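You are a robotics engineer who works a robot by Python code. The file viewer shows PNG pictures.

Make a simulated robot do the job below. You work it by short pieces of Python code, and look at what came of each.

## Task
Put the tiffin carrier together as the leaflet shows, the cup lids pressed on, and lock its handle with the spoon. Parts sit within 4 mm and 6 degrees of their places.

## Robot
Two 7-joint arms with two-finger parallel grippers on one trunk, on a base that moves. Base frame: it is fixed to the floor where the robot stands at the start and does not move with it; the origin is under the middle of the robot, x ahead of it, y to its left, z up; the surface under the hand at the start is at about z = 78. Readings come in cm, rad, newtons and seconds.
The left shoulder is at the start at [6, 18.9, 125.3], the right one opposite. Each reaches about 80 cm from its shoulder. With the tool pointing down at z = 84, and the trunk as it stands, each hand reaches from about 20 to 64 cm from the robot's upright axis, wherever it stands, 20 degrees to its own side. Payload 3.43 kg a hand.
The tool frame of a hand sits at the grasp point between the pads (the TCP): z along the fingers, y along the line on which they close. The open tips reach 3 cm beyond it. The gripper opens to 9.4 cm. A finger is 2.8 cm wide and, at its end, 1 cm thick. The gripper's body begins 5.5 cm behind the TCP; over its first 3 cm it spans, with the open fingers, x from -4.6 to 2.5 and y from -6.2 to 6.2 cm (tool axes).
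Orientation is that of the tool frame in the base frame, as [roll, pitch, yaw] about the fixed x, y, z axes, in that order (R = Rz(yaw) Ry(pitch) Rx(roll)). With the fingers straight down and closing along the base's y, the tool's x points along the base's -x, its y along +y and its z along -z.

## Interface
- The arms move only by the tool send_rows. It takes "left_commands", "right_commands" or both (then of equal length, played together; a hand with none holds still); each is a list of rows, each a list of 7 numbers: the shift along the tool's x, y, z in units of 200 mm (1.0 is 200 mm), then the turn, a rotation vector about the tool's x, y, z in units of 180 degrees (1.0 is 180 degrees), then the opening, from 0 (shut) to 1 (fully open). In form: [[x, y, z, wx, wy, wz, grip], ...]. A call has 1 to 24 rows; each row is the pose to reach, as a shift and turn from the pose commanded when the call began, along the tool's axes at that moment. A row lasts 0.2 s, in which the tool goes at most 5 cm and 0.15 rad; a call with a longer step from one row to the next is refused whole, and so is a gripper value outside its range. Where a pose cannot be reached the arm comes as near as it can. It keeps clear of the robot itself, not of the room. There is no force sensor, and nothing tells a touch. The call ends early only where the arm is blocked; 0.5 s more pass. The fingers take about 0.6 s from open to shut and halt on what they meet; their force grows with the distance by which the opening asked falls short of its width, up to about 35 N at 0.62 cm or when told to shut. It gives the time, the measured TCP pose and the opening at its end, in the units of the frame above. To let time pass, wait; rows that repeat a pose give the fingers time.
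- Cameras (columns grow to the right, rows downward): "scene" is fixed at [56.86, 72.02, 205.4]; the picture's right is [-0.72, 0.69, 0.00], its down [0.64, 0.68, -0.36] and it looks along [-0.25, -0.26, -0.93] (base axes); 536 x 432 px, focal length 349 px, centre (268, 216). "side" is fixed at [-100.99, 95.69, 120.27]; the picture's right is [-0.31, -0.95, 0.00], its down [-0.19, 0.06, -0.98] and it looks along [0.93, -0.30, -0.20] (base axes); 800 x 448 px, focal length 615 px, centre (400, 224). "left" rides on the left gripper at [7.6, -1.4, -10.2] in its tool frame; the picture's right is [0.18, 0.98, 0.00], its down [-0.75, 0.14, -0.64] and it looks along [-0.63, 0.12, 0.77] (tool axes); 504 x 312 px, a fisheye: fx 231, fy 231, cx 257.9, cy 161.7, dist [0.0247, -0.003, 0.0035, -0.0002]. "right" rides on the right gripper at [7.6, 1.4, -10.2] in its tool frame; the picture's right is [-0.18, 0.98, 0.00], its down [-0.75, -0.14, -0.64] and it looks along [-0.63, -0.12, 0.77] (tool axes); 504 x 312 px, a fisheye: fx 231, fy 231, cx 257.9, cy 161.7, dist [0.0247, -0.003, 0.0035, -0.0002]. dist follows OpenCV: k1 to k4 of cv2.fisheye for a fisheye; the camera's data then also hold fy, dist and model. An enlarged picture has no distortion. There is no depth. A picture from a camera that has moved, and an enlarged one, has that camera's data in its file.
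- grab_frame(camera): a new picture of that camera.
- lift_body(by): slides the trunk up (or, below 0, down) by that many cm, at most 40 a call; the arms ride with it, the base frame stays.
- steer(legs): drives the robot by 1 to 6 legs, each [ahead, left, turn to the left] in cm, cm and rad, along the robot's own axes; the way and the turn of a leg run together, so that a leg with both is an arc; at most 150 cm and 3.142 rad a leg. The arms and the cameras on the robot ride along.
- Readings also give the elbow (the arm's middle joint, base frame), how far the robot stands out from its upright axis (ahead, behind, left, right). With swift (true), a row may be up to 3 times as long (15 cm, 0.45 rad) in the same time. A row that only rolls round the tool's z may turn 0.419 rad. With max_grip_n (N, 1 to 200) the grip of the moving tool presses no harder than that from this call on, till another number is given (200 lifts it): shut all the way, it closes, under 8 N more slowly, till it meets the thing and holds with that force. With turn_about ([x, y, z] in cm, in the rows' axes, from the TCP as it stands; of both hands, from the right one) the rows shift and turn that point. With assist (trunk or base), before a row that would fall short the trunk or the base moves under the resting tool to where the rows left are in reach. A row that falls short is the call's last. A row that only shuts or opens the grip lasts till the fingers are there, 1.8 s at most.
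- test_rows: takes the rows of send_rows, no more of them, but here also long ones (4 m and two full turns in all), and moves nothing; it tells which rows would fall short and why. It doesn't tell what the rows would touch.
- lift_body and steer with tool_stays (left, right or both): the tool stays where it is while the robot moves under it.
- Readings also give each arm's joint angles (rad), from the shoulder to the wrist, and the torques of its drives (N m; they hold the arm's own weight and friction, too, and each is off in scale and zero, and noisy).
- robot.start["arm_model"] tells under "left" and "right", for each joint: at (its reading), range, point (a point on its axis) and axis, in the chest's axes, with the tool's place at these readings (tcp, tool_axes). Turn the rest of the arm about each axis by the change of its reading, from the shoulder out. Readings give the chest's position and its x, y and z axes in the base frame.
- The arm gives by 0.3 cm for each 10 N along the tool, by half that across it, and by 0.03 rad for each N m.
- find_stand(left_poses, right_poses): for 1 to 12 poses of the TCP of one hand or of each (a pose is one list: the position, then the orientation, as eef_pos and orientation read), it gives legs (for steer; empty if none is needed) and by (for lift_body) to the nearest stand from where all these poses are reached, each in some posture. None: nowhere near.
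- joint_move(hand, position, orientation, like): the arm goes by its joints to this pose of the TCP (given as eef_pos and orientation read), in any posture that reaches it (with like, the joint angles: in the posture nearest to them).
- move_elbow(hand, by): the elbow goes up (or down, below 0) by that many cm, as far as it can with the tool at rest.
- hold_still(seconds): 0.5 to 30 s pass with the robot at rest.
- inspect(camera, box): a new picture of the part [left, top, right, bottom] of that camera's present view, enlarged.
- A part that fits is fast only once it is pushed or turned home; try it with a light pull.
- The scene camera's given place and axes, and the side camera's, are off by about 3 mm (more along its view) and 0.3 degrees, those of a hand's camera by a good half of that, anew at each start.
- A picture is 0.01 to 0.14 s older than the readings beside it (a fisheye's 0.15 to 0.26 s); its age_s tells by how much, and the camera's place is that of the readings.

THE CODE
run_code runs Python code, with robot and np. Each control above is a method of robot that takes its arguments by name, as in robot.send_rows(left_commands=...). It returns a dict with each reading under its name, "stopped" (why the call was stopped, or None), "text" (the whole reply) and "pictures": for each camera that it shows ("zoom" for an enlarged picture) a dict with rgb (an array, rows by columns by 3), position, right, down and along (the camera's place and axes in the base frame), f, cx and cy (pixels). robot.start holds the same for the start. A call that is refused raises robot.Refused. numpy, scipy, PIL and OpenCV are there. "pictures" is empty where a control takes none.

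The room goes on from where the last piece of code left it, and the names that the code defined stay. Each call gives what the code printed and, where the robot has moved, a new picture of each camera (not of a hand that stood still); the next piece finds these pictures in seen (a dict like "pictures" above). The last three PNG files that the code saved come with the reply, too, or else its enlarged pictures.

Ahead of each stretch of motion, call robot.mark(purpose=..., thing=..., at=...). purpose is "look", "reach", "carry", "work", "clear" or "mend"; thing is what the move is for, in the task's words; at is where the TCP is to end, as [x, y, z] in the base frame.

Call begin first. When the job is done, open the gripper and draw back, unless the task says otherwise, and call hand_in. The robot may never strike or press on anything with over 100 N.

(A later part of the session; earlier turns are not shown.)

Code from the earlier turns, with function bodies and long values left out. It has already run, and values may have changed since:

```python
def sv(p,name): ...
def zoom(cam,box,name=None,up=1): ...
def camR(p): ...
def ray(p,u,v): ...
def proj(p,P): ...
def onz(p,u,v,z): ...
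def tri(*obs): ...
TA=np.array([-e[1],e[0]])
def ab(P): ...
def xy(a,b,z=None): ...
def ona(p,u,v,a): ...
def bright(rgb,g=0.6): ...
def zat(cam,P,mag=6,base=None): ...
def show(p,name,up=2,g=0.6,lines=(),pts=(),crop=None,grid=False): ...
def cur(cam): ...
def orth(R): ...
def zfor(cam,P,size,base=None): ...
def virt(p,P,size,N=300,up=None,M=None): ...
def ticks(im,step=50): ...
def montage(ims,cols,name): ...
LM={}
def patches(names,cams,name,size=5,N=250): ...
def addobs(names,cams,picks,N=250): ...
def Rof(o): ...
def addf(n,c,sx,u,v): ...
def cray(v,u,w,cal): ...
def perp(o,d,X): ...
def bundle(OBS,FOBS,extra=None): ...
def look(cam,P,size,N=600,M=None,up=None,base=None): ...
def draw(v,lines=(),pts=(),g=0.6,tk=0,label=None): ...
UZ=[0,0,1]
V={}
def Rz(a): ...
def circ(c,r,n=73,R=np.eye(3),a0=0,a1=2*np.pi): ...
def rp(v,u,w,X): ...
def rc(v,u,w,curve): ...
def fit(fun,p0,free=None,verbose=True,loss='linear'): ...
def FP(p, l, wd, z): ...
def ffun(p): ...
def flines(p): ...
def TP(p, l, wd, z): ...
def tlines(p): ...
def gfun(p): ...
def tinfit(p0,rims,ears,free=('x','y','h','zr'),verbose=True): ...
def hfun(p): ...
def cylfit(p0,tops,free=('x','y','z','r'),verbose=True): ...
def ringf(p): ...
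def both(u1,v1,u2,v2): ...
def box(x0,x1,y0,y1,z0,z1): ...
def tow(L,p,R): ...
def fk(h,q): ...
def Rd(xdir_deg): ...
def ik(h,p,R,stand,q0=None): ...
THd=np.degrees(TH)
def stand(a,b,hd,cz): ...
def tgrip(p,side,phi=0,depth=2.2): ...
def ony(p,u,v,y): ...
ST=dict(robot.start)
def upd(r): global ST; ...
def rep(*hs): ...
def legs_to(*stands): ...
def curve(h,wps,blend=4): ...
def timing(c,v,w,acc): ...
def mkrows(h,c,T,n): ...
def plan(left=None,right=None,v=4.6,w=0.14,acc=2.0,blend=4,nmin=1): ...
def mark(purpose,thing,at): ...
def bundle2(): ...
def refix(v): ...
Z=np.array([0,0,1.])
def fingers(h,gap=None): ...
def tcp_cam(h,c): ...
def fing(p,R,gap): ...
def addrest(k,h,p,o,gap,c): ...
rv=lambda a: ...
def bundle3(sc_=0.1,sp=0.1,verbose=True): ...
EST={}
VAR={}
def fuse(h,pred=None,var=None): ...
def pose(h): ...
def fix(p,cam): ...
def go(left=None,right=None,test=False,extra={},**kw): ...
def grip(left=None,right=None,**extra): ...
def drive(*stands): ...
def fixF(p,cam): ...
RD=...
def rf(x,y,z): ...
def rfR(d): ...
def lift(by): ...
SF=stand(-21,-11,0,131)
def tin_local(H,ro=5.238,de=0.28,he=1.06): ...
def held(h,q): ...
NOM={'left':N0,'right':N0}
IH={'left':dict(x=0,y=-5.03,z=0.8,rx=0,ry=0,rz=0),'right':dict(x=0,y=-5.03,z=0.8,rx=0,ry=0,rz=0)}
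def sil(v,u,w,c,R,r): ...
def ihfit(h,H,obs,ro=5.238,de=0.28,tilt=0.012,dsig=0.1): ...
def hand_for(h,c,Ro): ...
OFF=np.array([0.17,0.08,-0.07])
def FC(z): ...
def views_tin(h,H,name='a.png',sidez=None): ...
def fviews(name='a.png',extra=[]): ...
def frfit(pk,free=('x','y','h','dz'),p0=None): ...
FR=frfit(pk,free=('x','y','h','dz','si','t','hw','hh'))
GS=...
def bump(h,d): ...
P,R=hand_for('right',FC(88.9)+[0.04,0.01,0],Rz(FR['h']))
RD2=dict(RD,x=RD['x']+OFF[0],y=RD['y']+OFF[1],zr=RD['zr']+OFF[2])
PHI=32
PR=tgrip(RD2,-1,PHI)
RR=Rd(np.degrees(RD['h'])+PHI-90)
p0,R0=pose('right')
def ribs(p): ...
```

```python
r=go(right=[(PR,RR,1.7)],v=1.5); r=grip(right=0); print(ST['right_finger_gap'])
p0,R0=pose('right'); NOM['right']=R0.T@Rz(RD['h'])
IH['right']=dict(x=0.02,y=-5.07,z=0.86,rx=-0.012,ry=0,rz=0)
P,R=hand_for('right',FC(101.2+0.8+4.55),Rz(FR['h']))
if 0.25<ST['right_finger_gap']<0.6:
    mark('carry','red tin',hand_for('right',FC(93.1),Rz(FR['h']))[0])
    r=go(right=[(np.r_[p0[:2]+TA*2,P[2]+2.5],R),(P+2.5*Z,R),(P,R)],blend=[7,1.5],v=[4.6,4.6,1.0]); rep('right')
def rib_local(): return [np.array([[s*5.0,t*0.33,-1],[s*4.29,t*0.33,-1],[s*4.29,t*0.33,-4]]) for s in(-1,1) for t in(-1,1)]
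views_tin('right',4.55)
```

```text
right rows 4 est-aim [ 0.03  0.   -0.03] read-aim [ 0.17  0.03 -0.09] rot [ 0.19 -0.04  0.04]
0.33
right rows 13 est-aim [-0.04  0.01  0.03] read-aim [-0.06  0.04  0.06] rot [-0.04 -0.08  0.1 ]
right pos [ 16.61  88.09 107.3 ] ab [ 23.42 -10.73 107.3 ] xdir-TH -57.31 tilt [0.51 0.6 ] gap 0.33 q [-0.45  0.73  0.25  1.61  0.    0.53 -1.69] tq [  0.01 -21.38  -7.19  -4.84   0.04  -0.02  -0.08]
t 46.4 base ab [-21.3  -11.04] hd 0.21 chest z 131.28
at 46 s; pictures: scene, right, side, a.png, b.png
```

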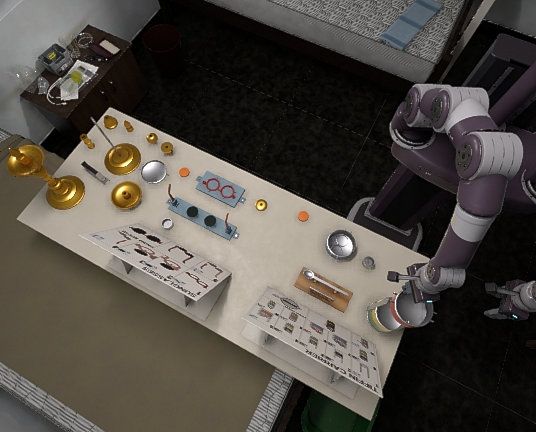

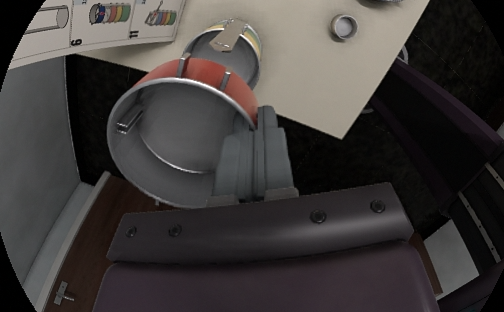

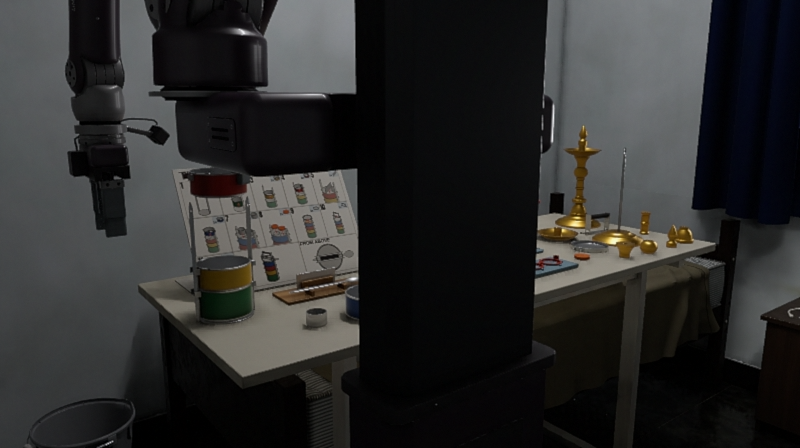

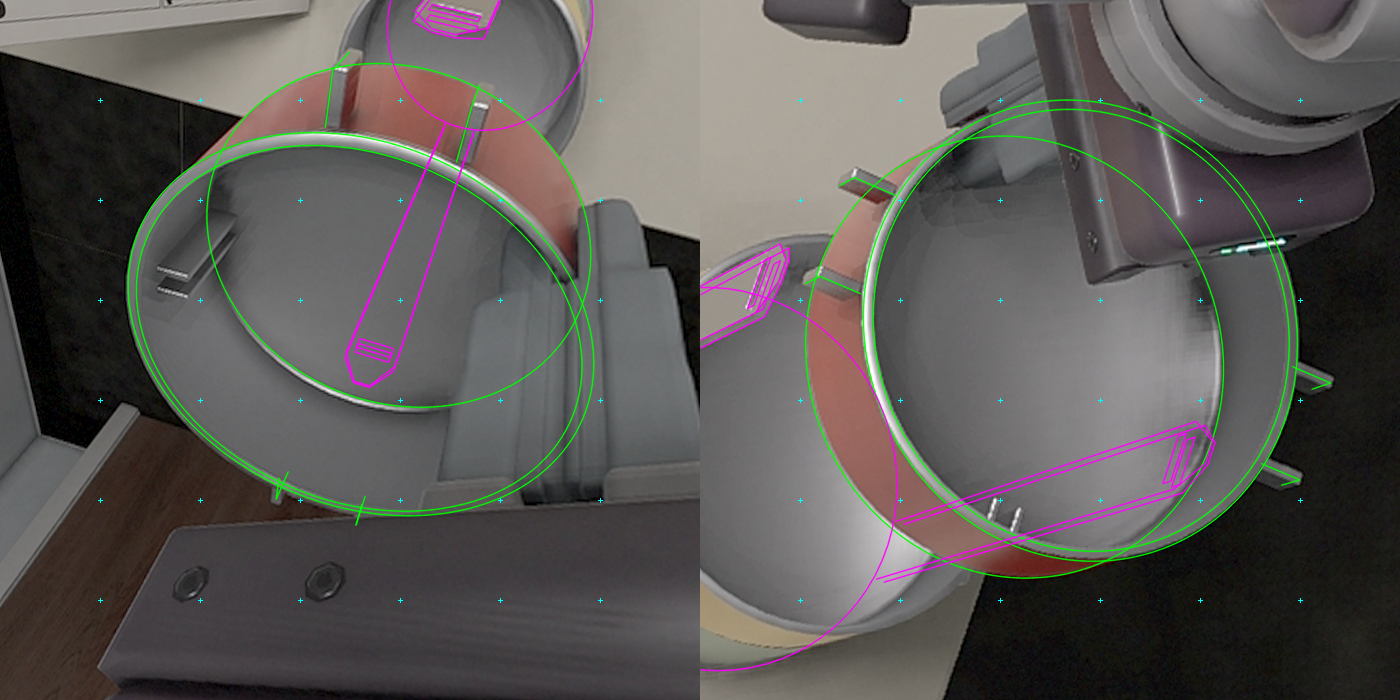

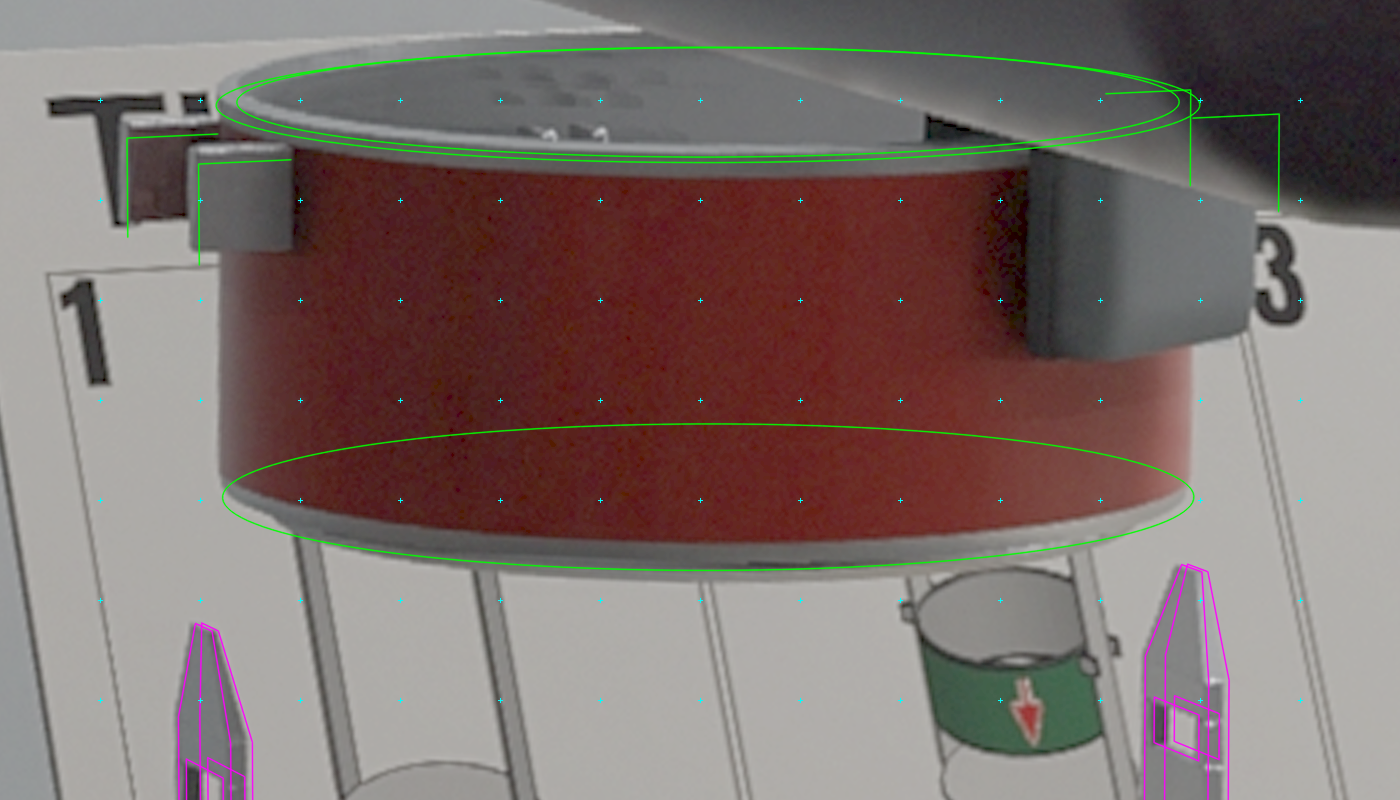

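```python
a,b,c=V['a'],V['b'],V['c']
q=ihfit('right',4.55,[('rim',a,127,285),('rim',a,320,129),('rim',a,230,459),('ear',a,341,68,-1,1),('ear',a,481,105,-1,-1),('ear',a,276,502,1,1),('bot',a,375,63),('bot',a,590,215),
 ('rim',b,162,315),('rim',b,598,340),('rim',b,400,558),('ear',b,156,171,-1,-1),('ear',b,123,270,-1,1),('ear',b,632,381,1,-1),('ear',b,602,476,1,1),('bot',b,106,340),('bot',b,325,575),
 ('sil',c,219,300),('sil',c,220,450),('sil',c,1193,420),('ear',c,127,121,1,1),('ear',c,194,145,1,-1),('bot',c,700,557),('rim',c,700,150),('rim',c,600,31)],dsig=0.3)
d=np.array([q['dx'],q['dy'],q['dz']])+OFF; print('bump',d); IH['right']=q; bump('right',d)
P,R=hand_for('right',FC(99.0)+[0.05,0.02,0],Rz(FR['h'])); p0,R0=pose('right'); print(P-p0)
r=go(right=[(np.r_[P[:2],p0[2]-0.8],R),(P,R)],v=[0.5,1.3],blend=0.3,acc=0.8); rep('right')
views_tin('right',4.55)
```

```text
{'dx': -0.141, 'dy': 0.018, 'dz': 0.085, 'x': 0.049, 'y': -4.925, 'z': 0.717, 'rx': -0.001, 'ry': 0.0, 'rz': 0.008} rms 0.02 max 0.058
turn deg [-0.07  0.02  0.47]
bump [0.03 0.1  0.02]
[ 0.16  0.03 -7.69]
right rows 9 est-aim [ 0.03 -0.06  0.02] read-aim [ 0.07 -0.08  0.02] rot [-0.    0.06 -0.26]
right pos [16.83 88.15 99.65] ab [ 23.65 -10.75  99.65] xdir-TH -57.20 tilt [-0.03  0.16] gap 0.33 q [-0.44  0.92  0.29  1.5   0.    0.43 -1.7 ] tq [ -0.24 -23.2   -7.32  -4.3   -0.1   -0.15   0.08]
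t 48.5 base ab [-21.3  -11.04] hd 0.21 chest z 131.28
at 49 s; pictures: scene, right, side, a.png, b.png
```

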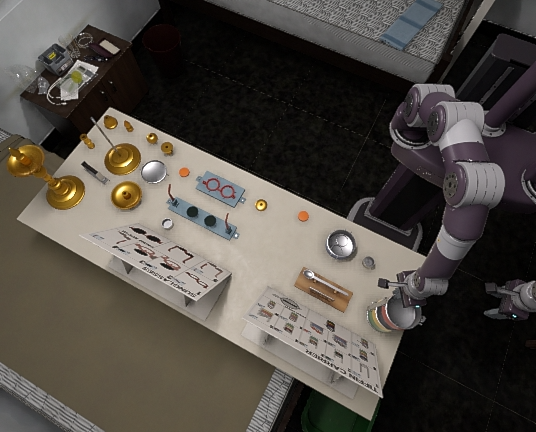

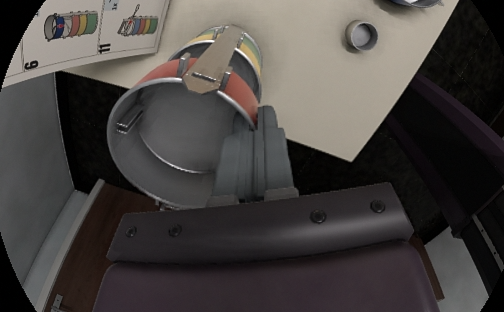

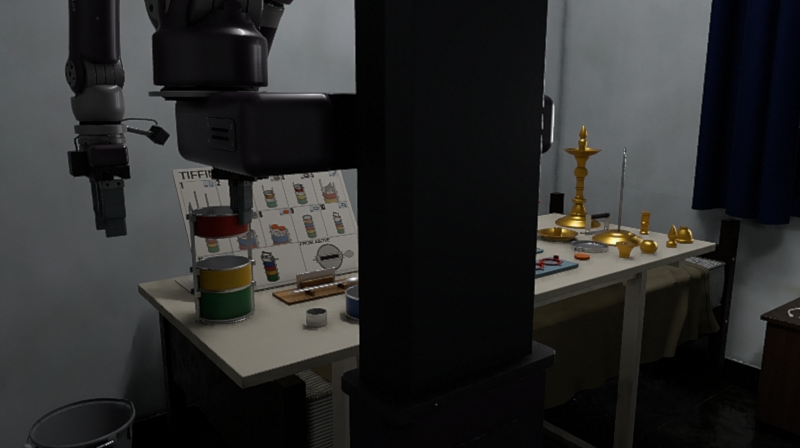

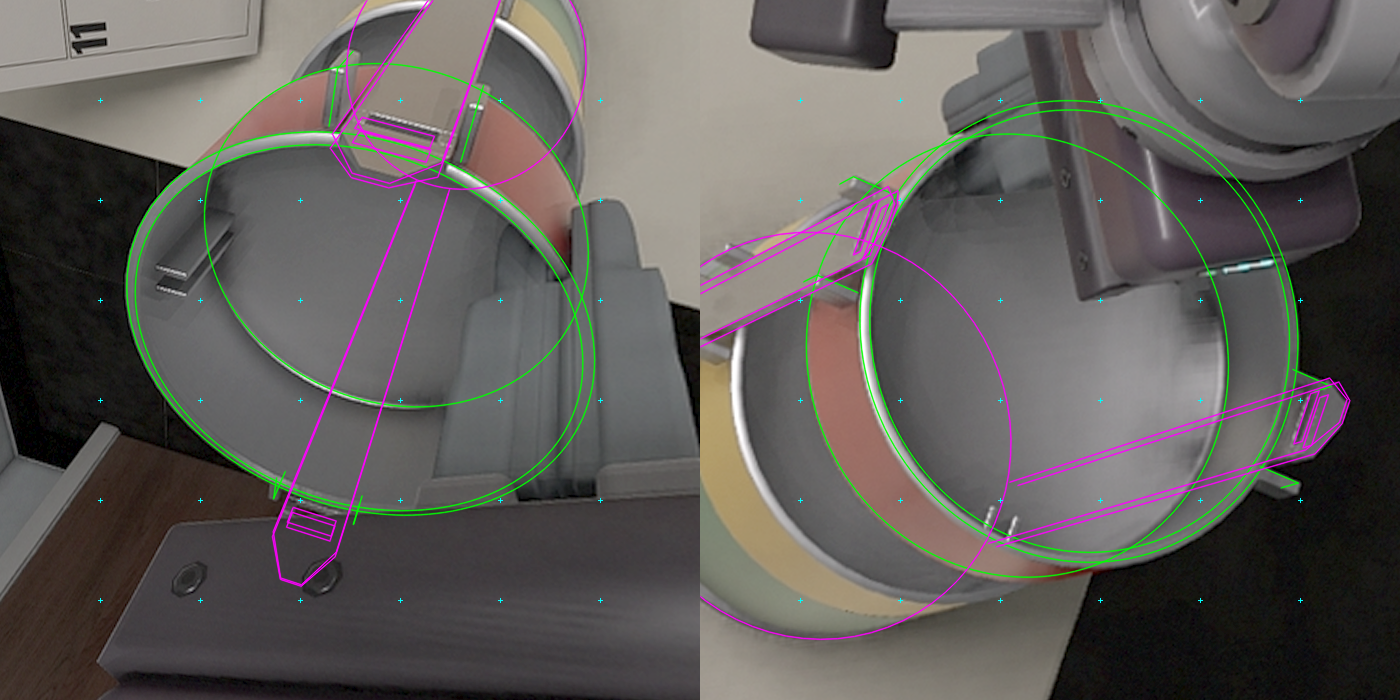

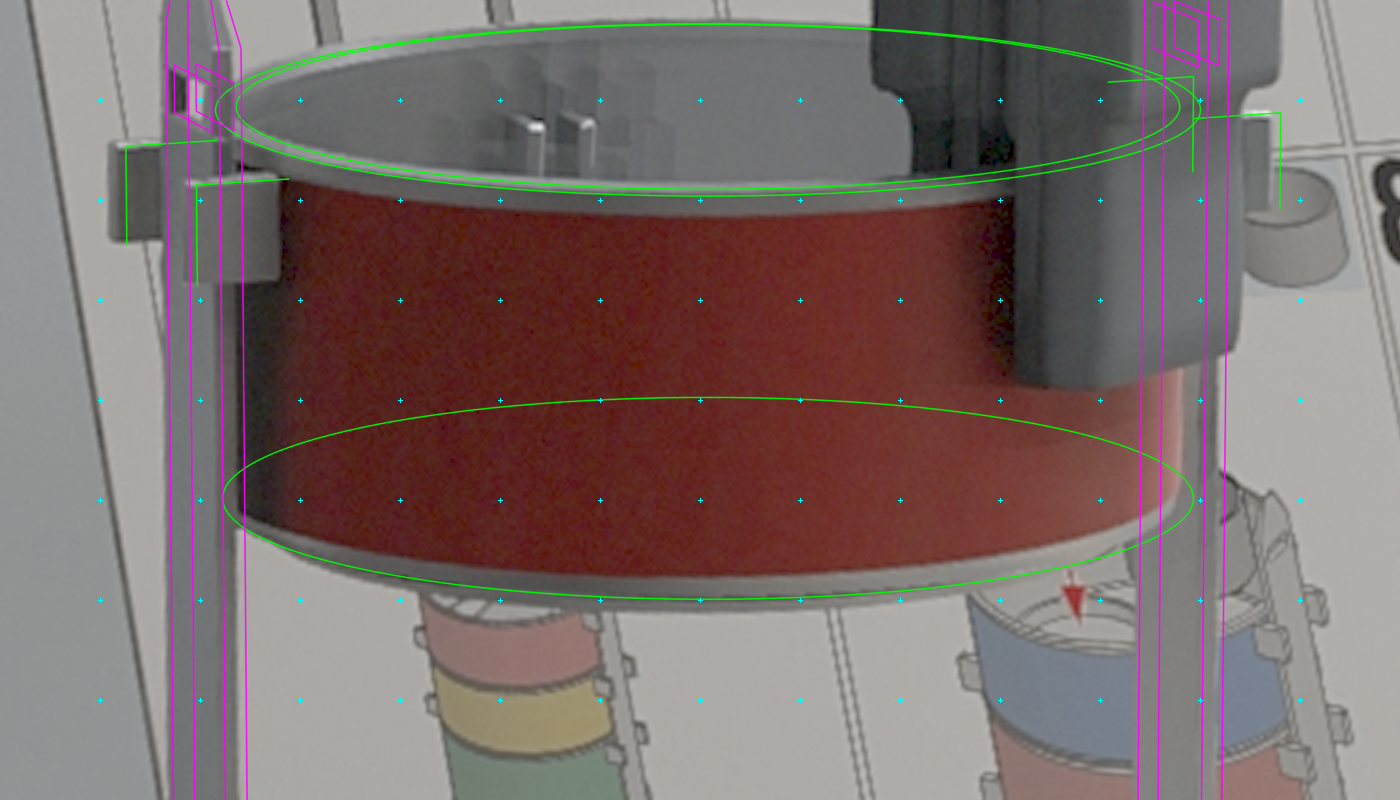

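```python
bump('right',[0.04,0.12,0.03])
P,R=hand_for('right',FC(93.12)+[0.04,0.03,0],Rz(FR['h'])); p0,R0=pose('right'); print(P-p0)
r=go(right=[(np.r_[P[:2],p0[2]-1.5],R),(P+1.0*Z,R),(P,R)],v=[1.0,1.5,0.5],blend=0.3,acc=0.8); rep('right')
views_tin('right',4.55)
```

```text
[-0.08 -0.05 -5.93]
right rows 8 est-aim [-0.02 -0.08  0.04] read-aim [ 0.03 -0.23  0.04] rot [ 0.1  -0.13  0.15]
right pos [16.76 88.14 93.79] ab [ 23.59 -10.73  93.79] xdir-TH -56.79 tilt [0.15 0.26] gap 0.32 q [-0.45  1.07  0.32  1.39  0.    0.35 -1.7 ] tq [ -0.64 -22.44  -6.76  -3.82  -0.04  -0.02  -0.02]
t 50.4 base ab [-21.3  -11.04] hd 0.21 chest z 131.29
at 50 s; pictures: scene, right, side, a.png, b.png
```

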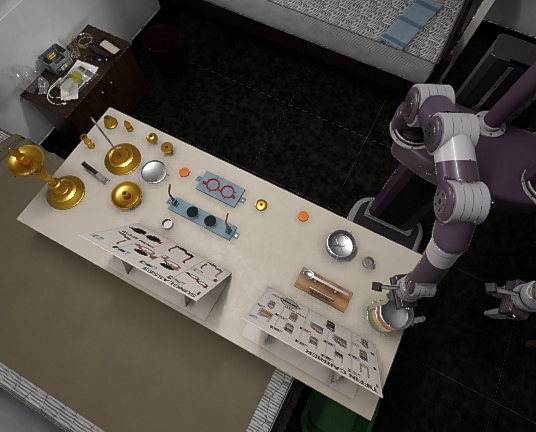

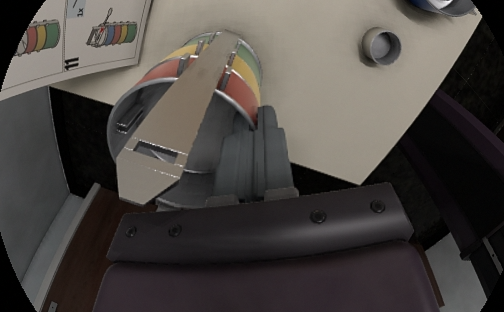

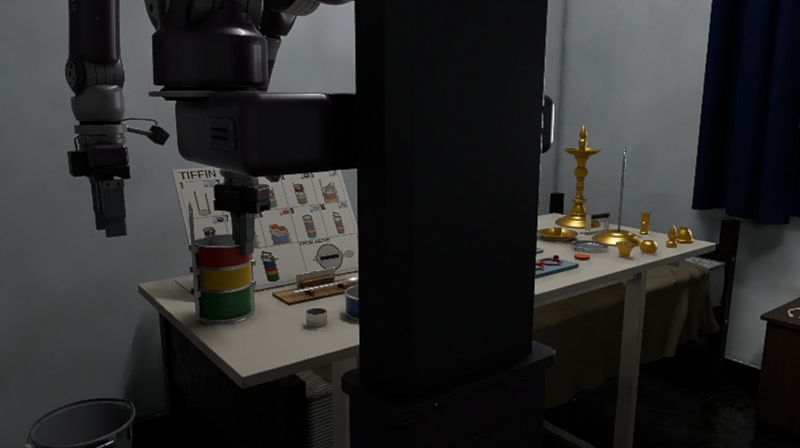

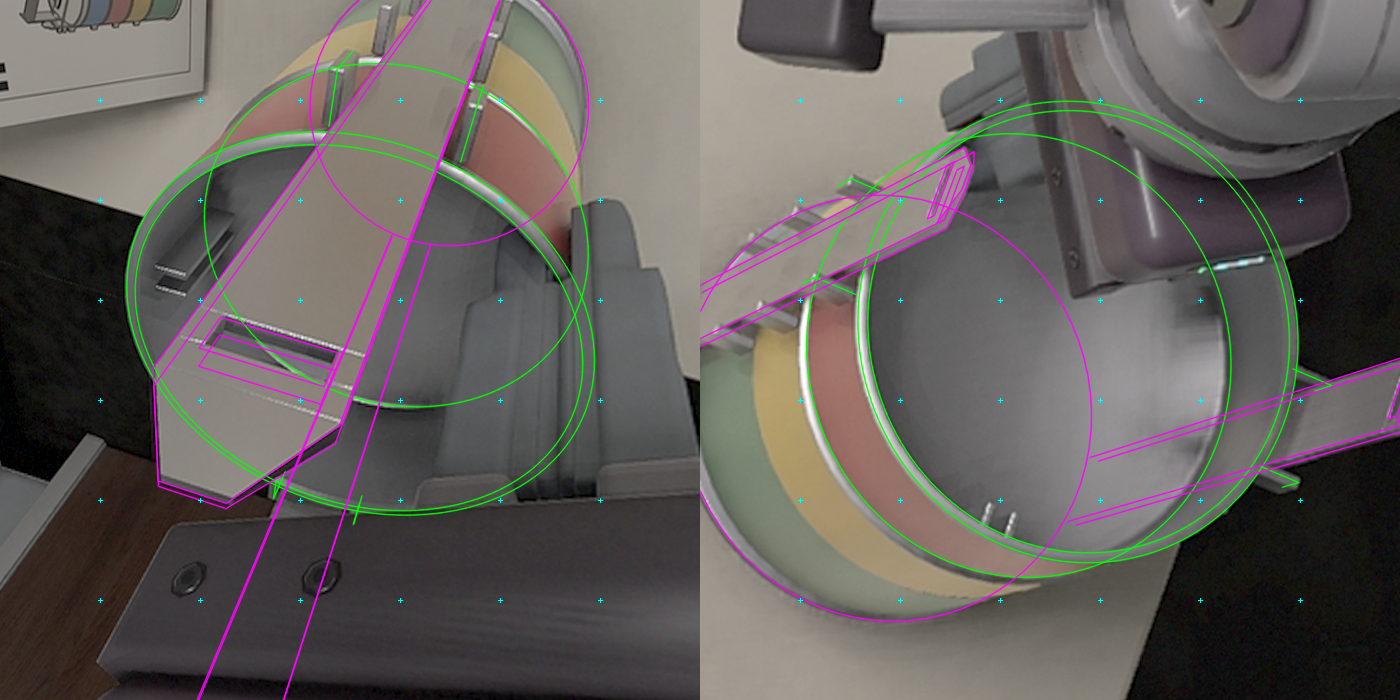

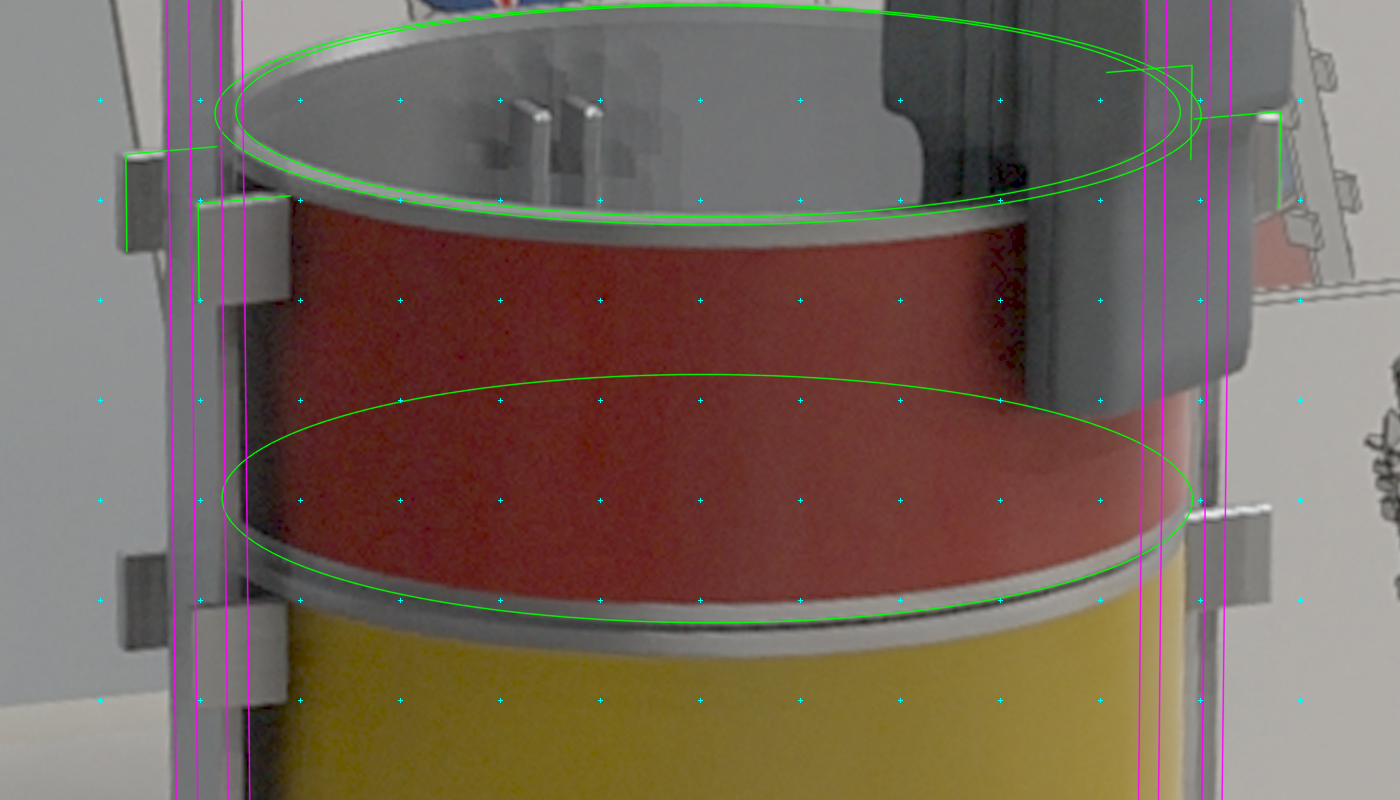

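```python
a,b=V['sscene'],V['sside']
for n,o in dict(tip=[(a,132,258),(b,167,335)],bowlend=[(a,1100,280),(b,1021,197)],neckN=[(a,885,297),(b,852,229)],neckF=[(a,885,251),(b,825,218)],dL=[(a,329,50),(b,251,128)],dR=[(a,865,62),(b,703,58)]).items():
    X,e=tri(*[(v,u+.5,w+.5) for v,u,w in o]); LM[n]=X; print(n,X,ab(X),e)
DC=(LM['dL']+LM['dR'])/2+OFF; dd=LM['dR']-LM['dL']; DH=np.degrees(np.arctan2(dd[1],dd[0])); print(DC,DH-THd,np.linalg.norm(dd))
PD=DC+(3-1.3)*Z; RDv=Rd(DH)
p0,R0=pose('right')
mark('clear','red tin',p0+4*Z)
r=go(right=[(p0-0.07*Z,R0)]); r=grip(right=1.7); p0,R0=pose('right')
mark('reach','divider',PD)
r=go(right=[(p0+4*Z,R0),(xy(17.5,-16,98.5),Rd(THd-66)),(PD+8*Z,RDv),(PD+2.3*Z,RDv)],blend=[1.5,5,4],v=[2.5,4.6,4.6,2.0]); rep('right')
def div_local(t=0.1): return box(-4.81,4.81,-t,t,-3.57,0)
V['a']=look('right',DC-Z,13,700); V['b']=look('scene',DC-Z,13,700)
L=tow(div_local(),DC,Rz(np.radians(DH)))
montage([draw(V['a'],L+fingers('right'),tk=100),draw(V['b'],[l-OFF for l in L],tk=100)],2,'a.png')
fviews('b.png')
V['rb']=look('scene',[FR['x'],FR['y'],92],14,700); V['rc']=look('side',[FR['x'],FR['y'],91],14,700,up=UZ)
montage([draw(V['rb'],tk=100),draw(V['rc'],tk=100)],2,'c.png')
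```

```text
tip [23.37 78.8  80.2 ] [ 26.91 -21.68  80.2 ] [0.06, 0.06]
bowlend [28.83 61.81 80.16] [ 26.74 -39.52  80.16] [0.02, 0.02]
neckN [27.25 65.44 80.22] [ 26.39 -35.58  80.22] [0.01, 0.01]
neckF [28.07 65.74 80.21] [ 27.26 -35.55  80.21] [0.03, 0.03]
dL [28.77 76.46 82.36] [ 31.3  -25.6   82.36] [0.03, 0.03]
dR [31.73 67.31 82.39] [ 31.23 -35.21  82.39] [0.03, 0.03]
[30.42 71.96 82.31] -90.45802870395401 9.6159868230244
right rows 1 est-aim [-0.02 -0.04  0.04] read-aim [ 0.05 -0.14  0.06] rot [ 0.04 -0.07  0.01]
right rows 12 est-aim [-0.02  0.01  0.02] read-aim [-0.07  0.07  0.07] rot [0.3  0.27 0.12]
right pos [30.4  71.97 86.33] ab [ 31.43 -30.37  86.33] xdir-TH -90.34 tilt [-0.27  0.3 ] gap 1.7 q [ 0.02  1.41  0.23  1.03  0.01  0.48 -1.59] tq [ -0.2  -22.96  -6.96  -4.52  -0.09   0.15   0.01]
t 54.6 base ab [-21.3  -11.04] hd 0.21 chest z 131.28
at 55 s; pictures: scene, right, side, a.png, b.png, c.png
```

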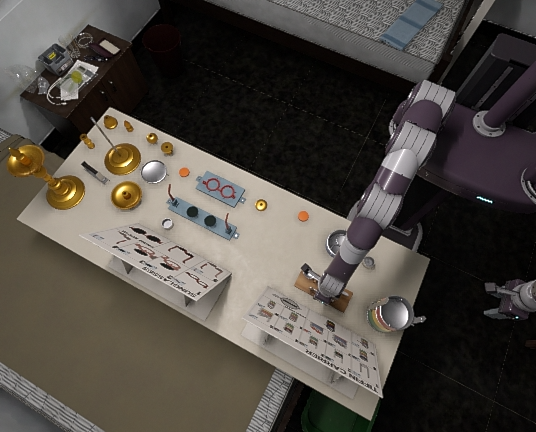

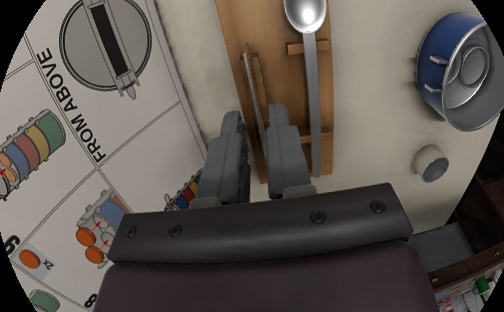

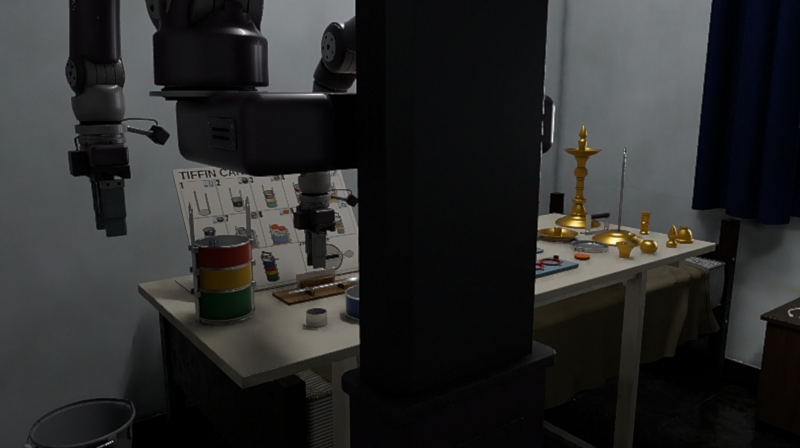

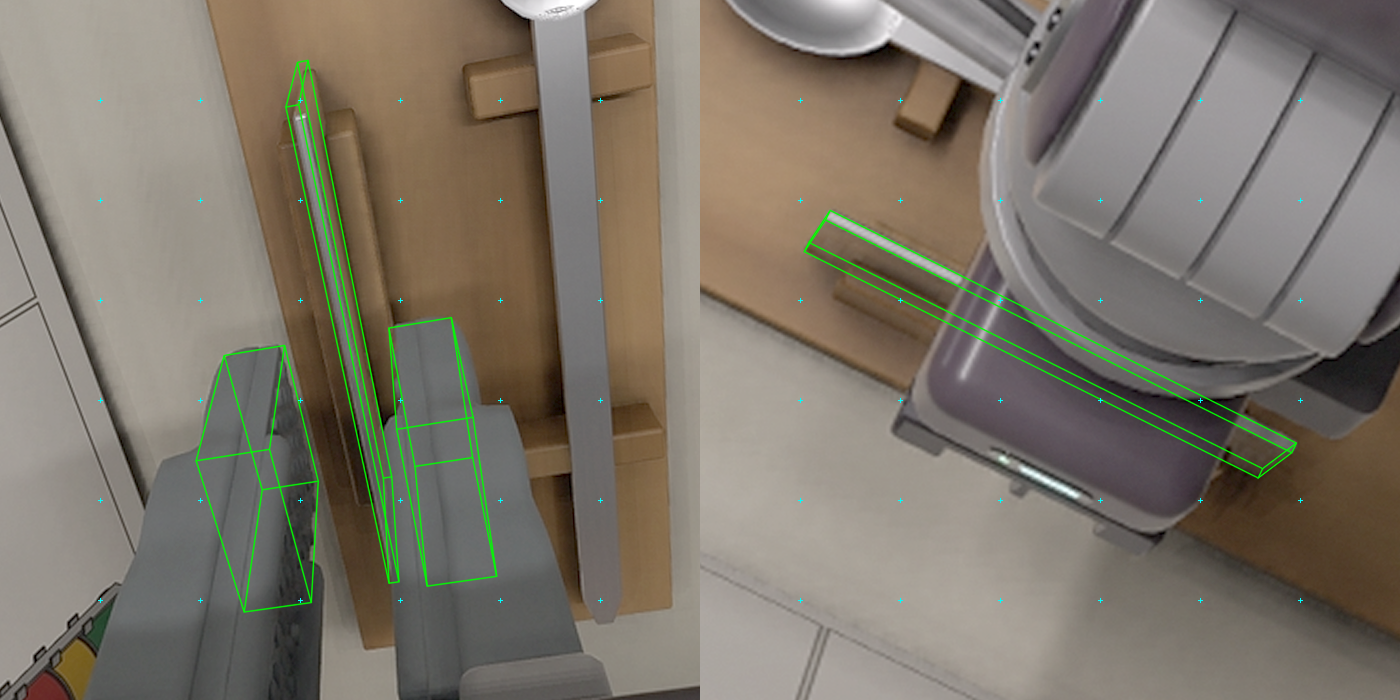

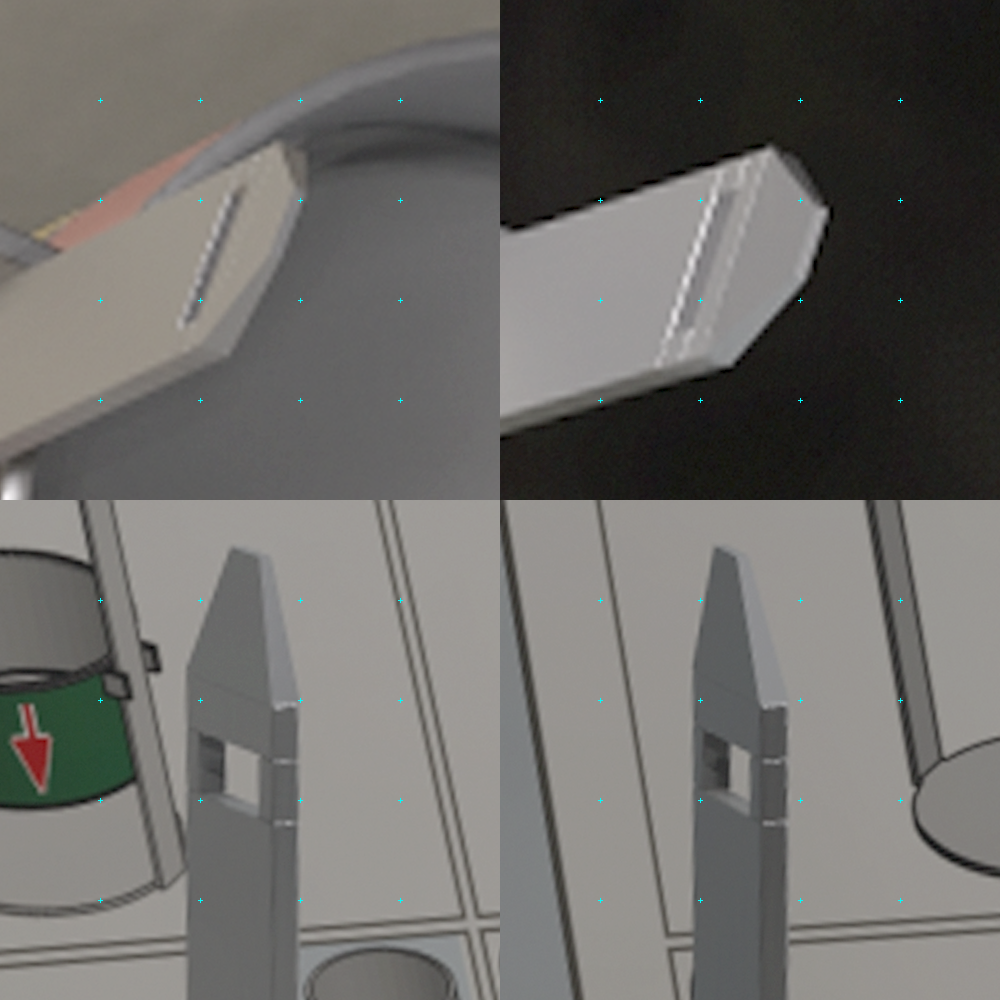

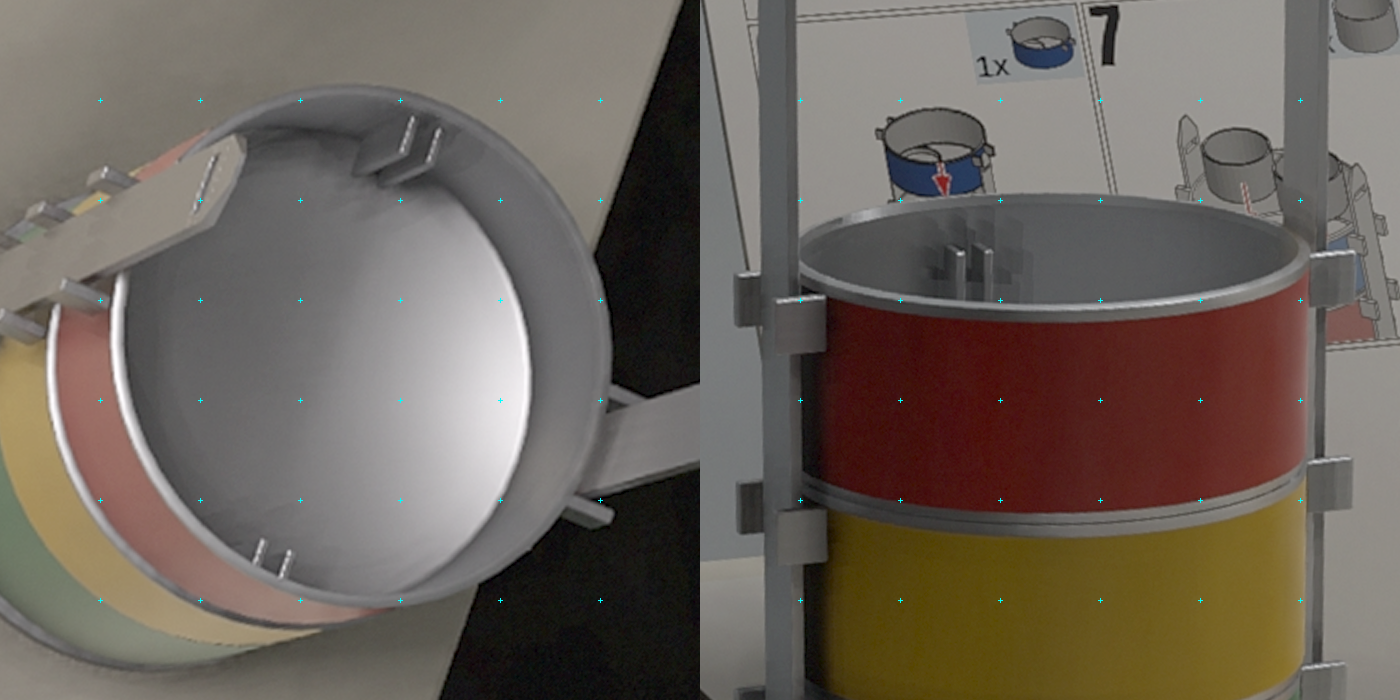

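```python
pk={'uRs':[(279,141),(230,354),(237,188),(183,325)],'uLs':[(770,145),(733,366)],'uRd':[(187,668),(273,707),(298,705),(199,728),(260,751),(199,790),(260,813)],'uLd':[(694,668),(761,708),(788,706),(701,724),(750,748),(701,787),(750,812)]}
FR=frfit(pk)
a,b=V['rb'],V['rc']
RS=tinfit(dict(GS,zr=93.06),[(a,111,330),(a,350,85),(a,612,360),(a,380,606),(a,190,523),(a,520,153),(b,610,256),(b,350,193),(b,350,313)],[(a,105,168,-1,-1),(a,69,281,-1,1),(a,613,514,1,1),(b,35,275,1,1),(b,77,299,1,-1),(b,655,251,-1,-1)])
def slotf(p):
    P=lambda s,t,rr:TP(p,t*p['ww'],s*rr,p['zz'])
    return [rp(a,405,152,P(-1,-1,p['ri'])),rp(a,430,163,P(-1,1,p['ri'])),rp(a,263,541,P(1,-1,p['ri'])),rp(a,290,551,P(1,1,p['ri'])),rp(b,261,251,P(1,1,p['ri'])),rp(b,289,249,P(1,-1,p['ri']))]
SL=fit(slotf,dict(x=RS['x'],y=RS['y'],h=RS['h'],ww=0.33,ri=4.29,zz=92.06)); print(np.degrees(SL['h']))
p0,R0=pose('right'); X=onz(V['a'],300.5,118.5,DC[2]); e=X-(DC+4.81*RDv[:,0]); print('div offset',R0.T@e)
PD2=PD+[e[0],e[1],0]
r=go(right=[(PD2,RDv,1.2)],v=1.2); r=grip(right=0); print(ST['right_finger_gap'])
p0,R0=pose('right')
NOM['right']=np.diag([1.,-1,-1]); IH['right']=dict(x=0,y=0,z=1.7,rx=0,ry=0,rz=0)
V['a']=look('right',DC-Z,13,700); c,Ro=held('right',IH['right'])
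montage([draw(V['a'],tow(div_local(),c,Ro)+fingers('right'),tk=100)],1,'a.png')
```

```text
{'x': 19.706, 'y': 91.984, 'h': 0.323, 'si': 5.46, 't': 0.24, 'hw': 0.883, 'zs': 100.108, 'z0': 99.191, 'z1': 99.698, 'hh': 0.622, 'zt': 101.21, 'tw': 0.28, 'ti': 0.17, 'to': 0.0, 'zd': 78.277, 'zb': 78.026, 'rd': 5.387, 'dz': -0.005} rms 0.017 max 0.07
frame ab [27.59 -8.01] 18.515633901102778
{'x': 19.691, 'y': 91.946, 'h': 0.329, 'zr': 93.071, 'ro': 5.238, 'de': 0.281, 'le': 6.114, 'we': 1.205, 'he': 1.058, 'zb': 78.0} rms 0.032 max 0.063
h deg 18.87481117400041 ab [27.56 -8.04]
{'x': 19.76, 'y': 91.916, 'h': 0.329, 'ww': 0.295, 'ri': 4.258, 'zz': 92.108} rms 0.023 max 0.057
18.872065589171417
div offset [-0.21  0.08  0.  ]
right rows 3 est-aim [-0.03 -0.05  0.04] read-aim [-0.03 -0.18  0.08] rot [-0.21  0.08 -0.1 ]
0.13
at 56 s; pictures: scene, right, side, a.png
```

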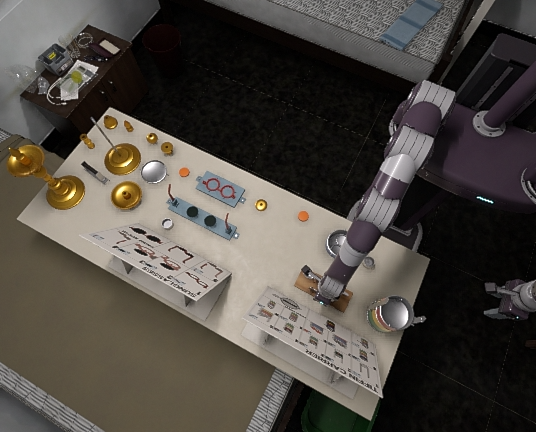

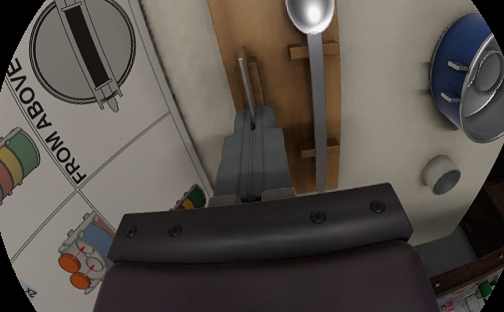

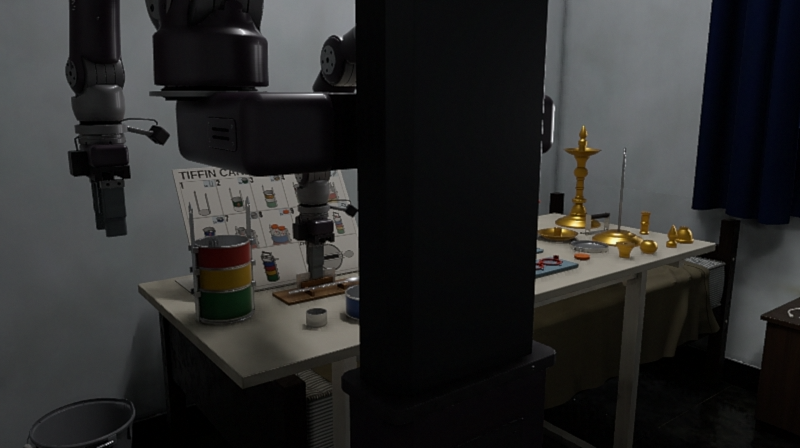

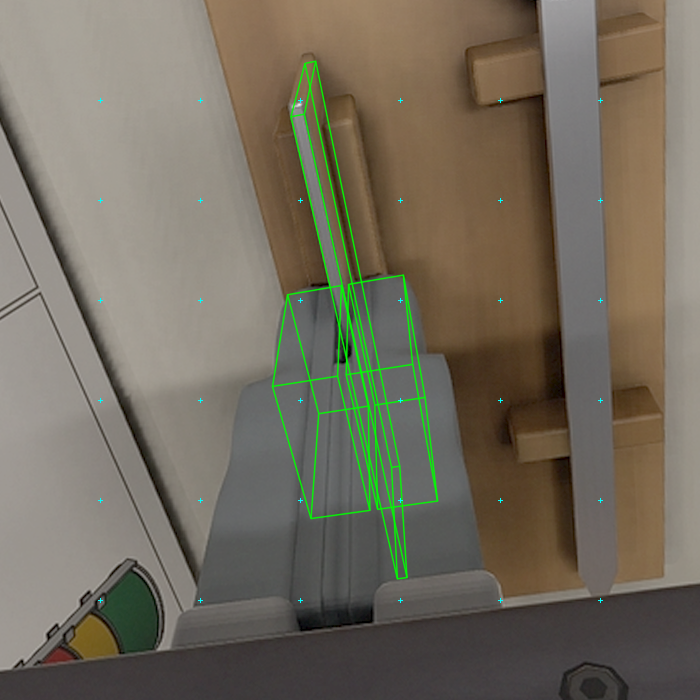

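```python
IH['right']['x']=0.17
SC=np.array([(SL['x']+RS['x'])/2,(SL['y']+RS['y'])/2,0]); RDo=Rz(SL['h']+np.pi)
def div_pose(zbot): return hand_for('right',SC+OFF+(zbot+3.57)*Z,RDo)
P,R=div_pose(92.6); p0,R0=pose('right'); print(ab(P))
mark('carry','divider',div_pose(89)[0])
wr=[(p0+6*Z,R0),(xy(29,-22,108.5),Rd(THd-165)),(np.r_[P[:2],108.5],R),(P+1.5*Z,R),(P,R)]
r=go(right=wr,blend=[3,4,3.5,0],v=[2.5,4.6,4.6,3,1.0]); rep('right')
def slot_lines():
    p=dict(SL,x=SC[0],y=SC[1]); return [np.array([TP(p,t*0.3,s*5.0,92.1),TP(p,t*0.3,s*4.27,92.1),TP(p,t*0.3,s*4.27,89.2)]) for s in(-1,1) for t in(-1,1)]
def views_div():
    c,Ro=held('right',IH['right']); L=tow(div_local(),c,Ro); M=(255,0,255)
    V['a']=look('right',SC+OFF+93*Z-np.r_[TA,0]*4.3,6,700); V['b']=look('scene',SC+93.5*Z,13,700); V['c']=look('side',SC+94*Z,9,1400,M=800,up=UZ)
    montage([draw(V['a'],L+[(l+OFF,M) for l in slot_lines()],tk=100),draw(V['b'],[l-OFF for l in L]+[(l,M) for l in slot_lines()],tk=100)],2,'a.png')
    montage([draw(V['c'],[l-OFF for l in L]+[(l,M) for l in slot_lines()],tk=100,g=0.45)],1,'b.png')
views_div()
```

```text
[27.95 -8.04 97.8 ]
right rows 21 est-aim [-0.1   0.02 -0.18] read-aim [-0.1   0.05 -0.23] rot [ 0.13 -0.06  0.01]
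right pos [19.96 92.09 97.62] ab [27.86 -7.99 97.62] xdir-TH -179.47 tilt [0.06 0.13] gap 0.13 q [-0.46  1.08  0.27  1.2   0.    0.58  0.46] tq [ -0.03 -23.98  -7.24  -4.72   0.04   0.05  -0.09]
t 61.5 base ab [-21.3  -11.04] hd 0.21 chest z 131.28
at 62 s; pictures: scene, right, side, a.png, b.png
```

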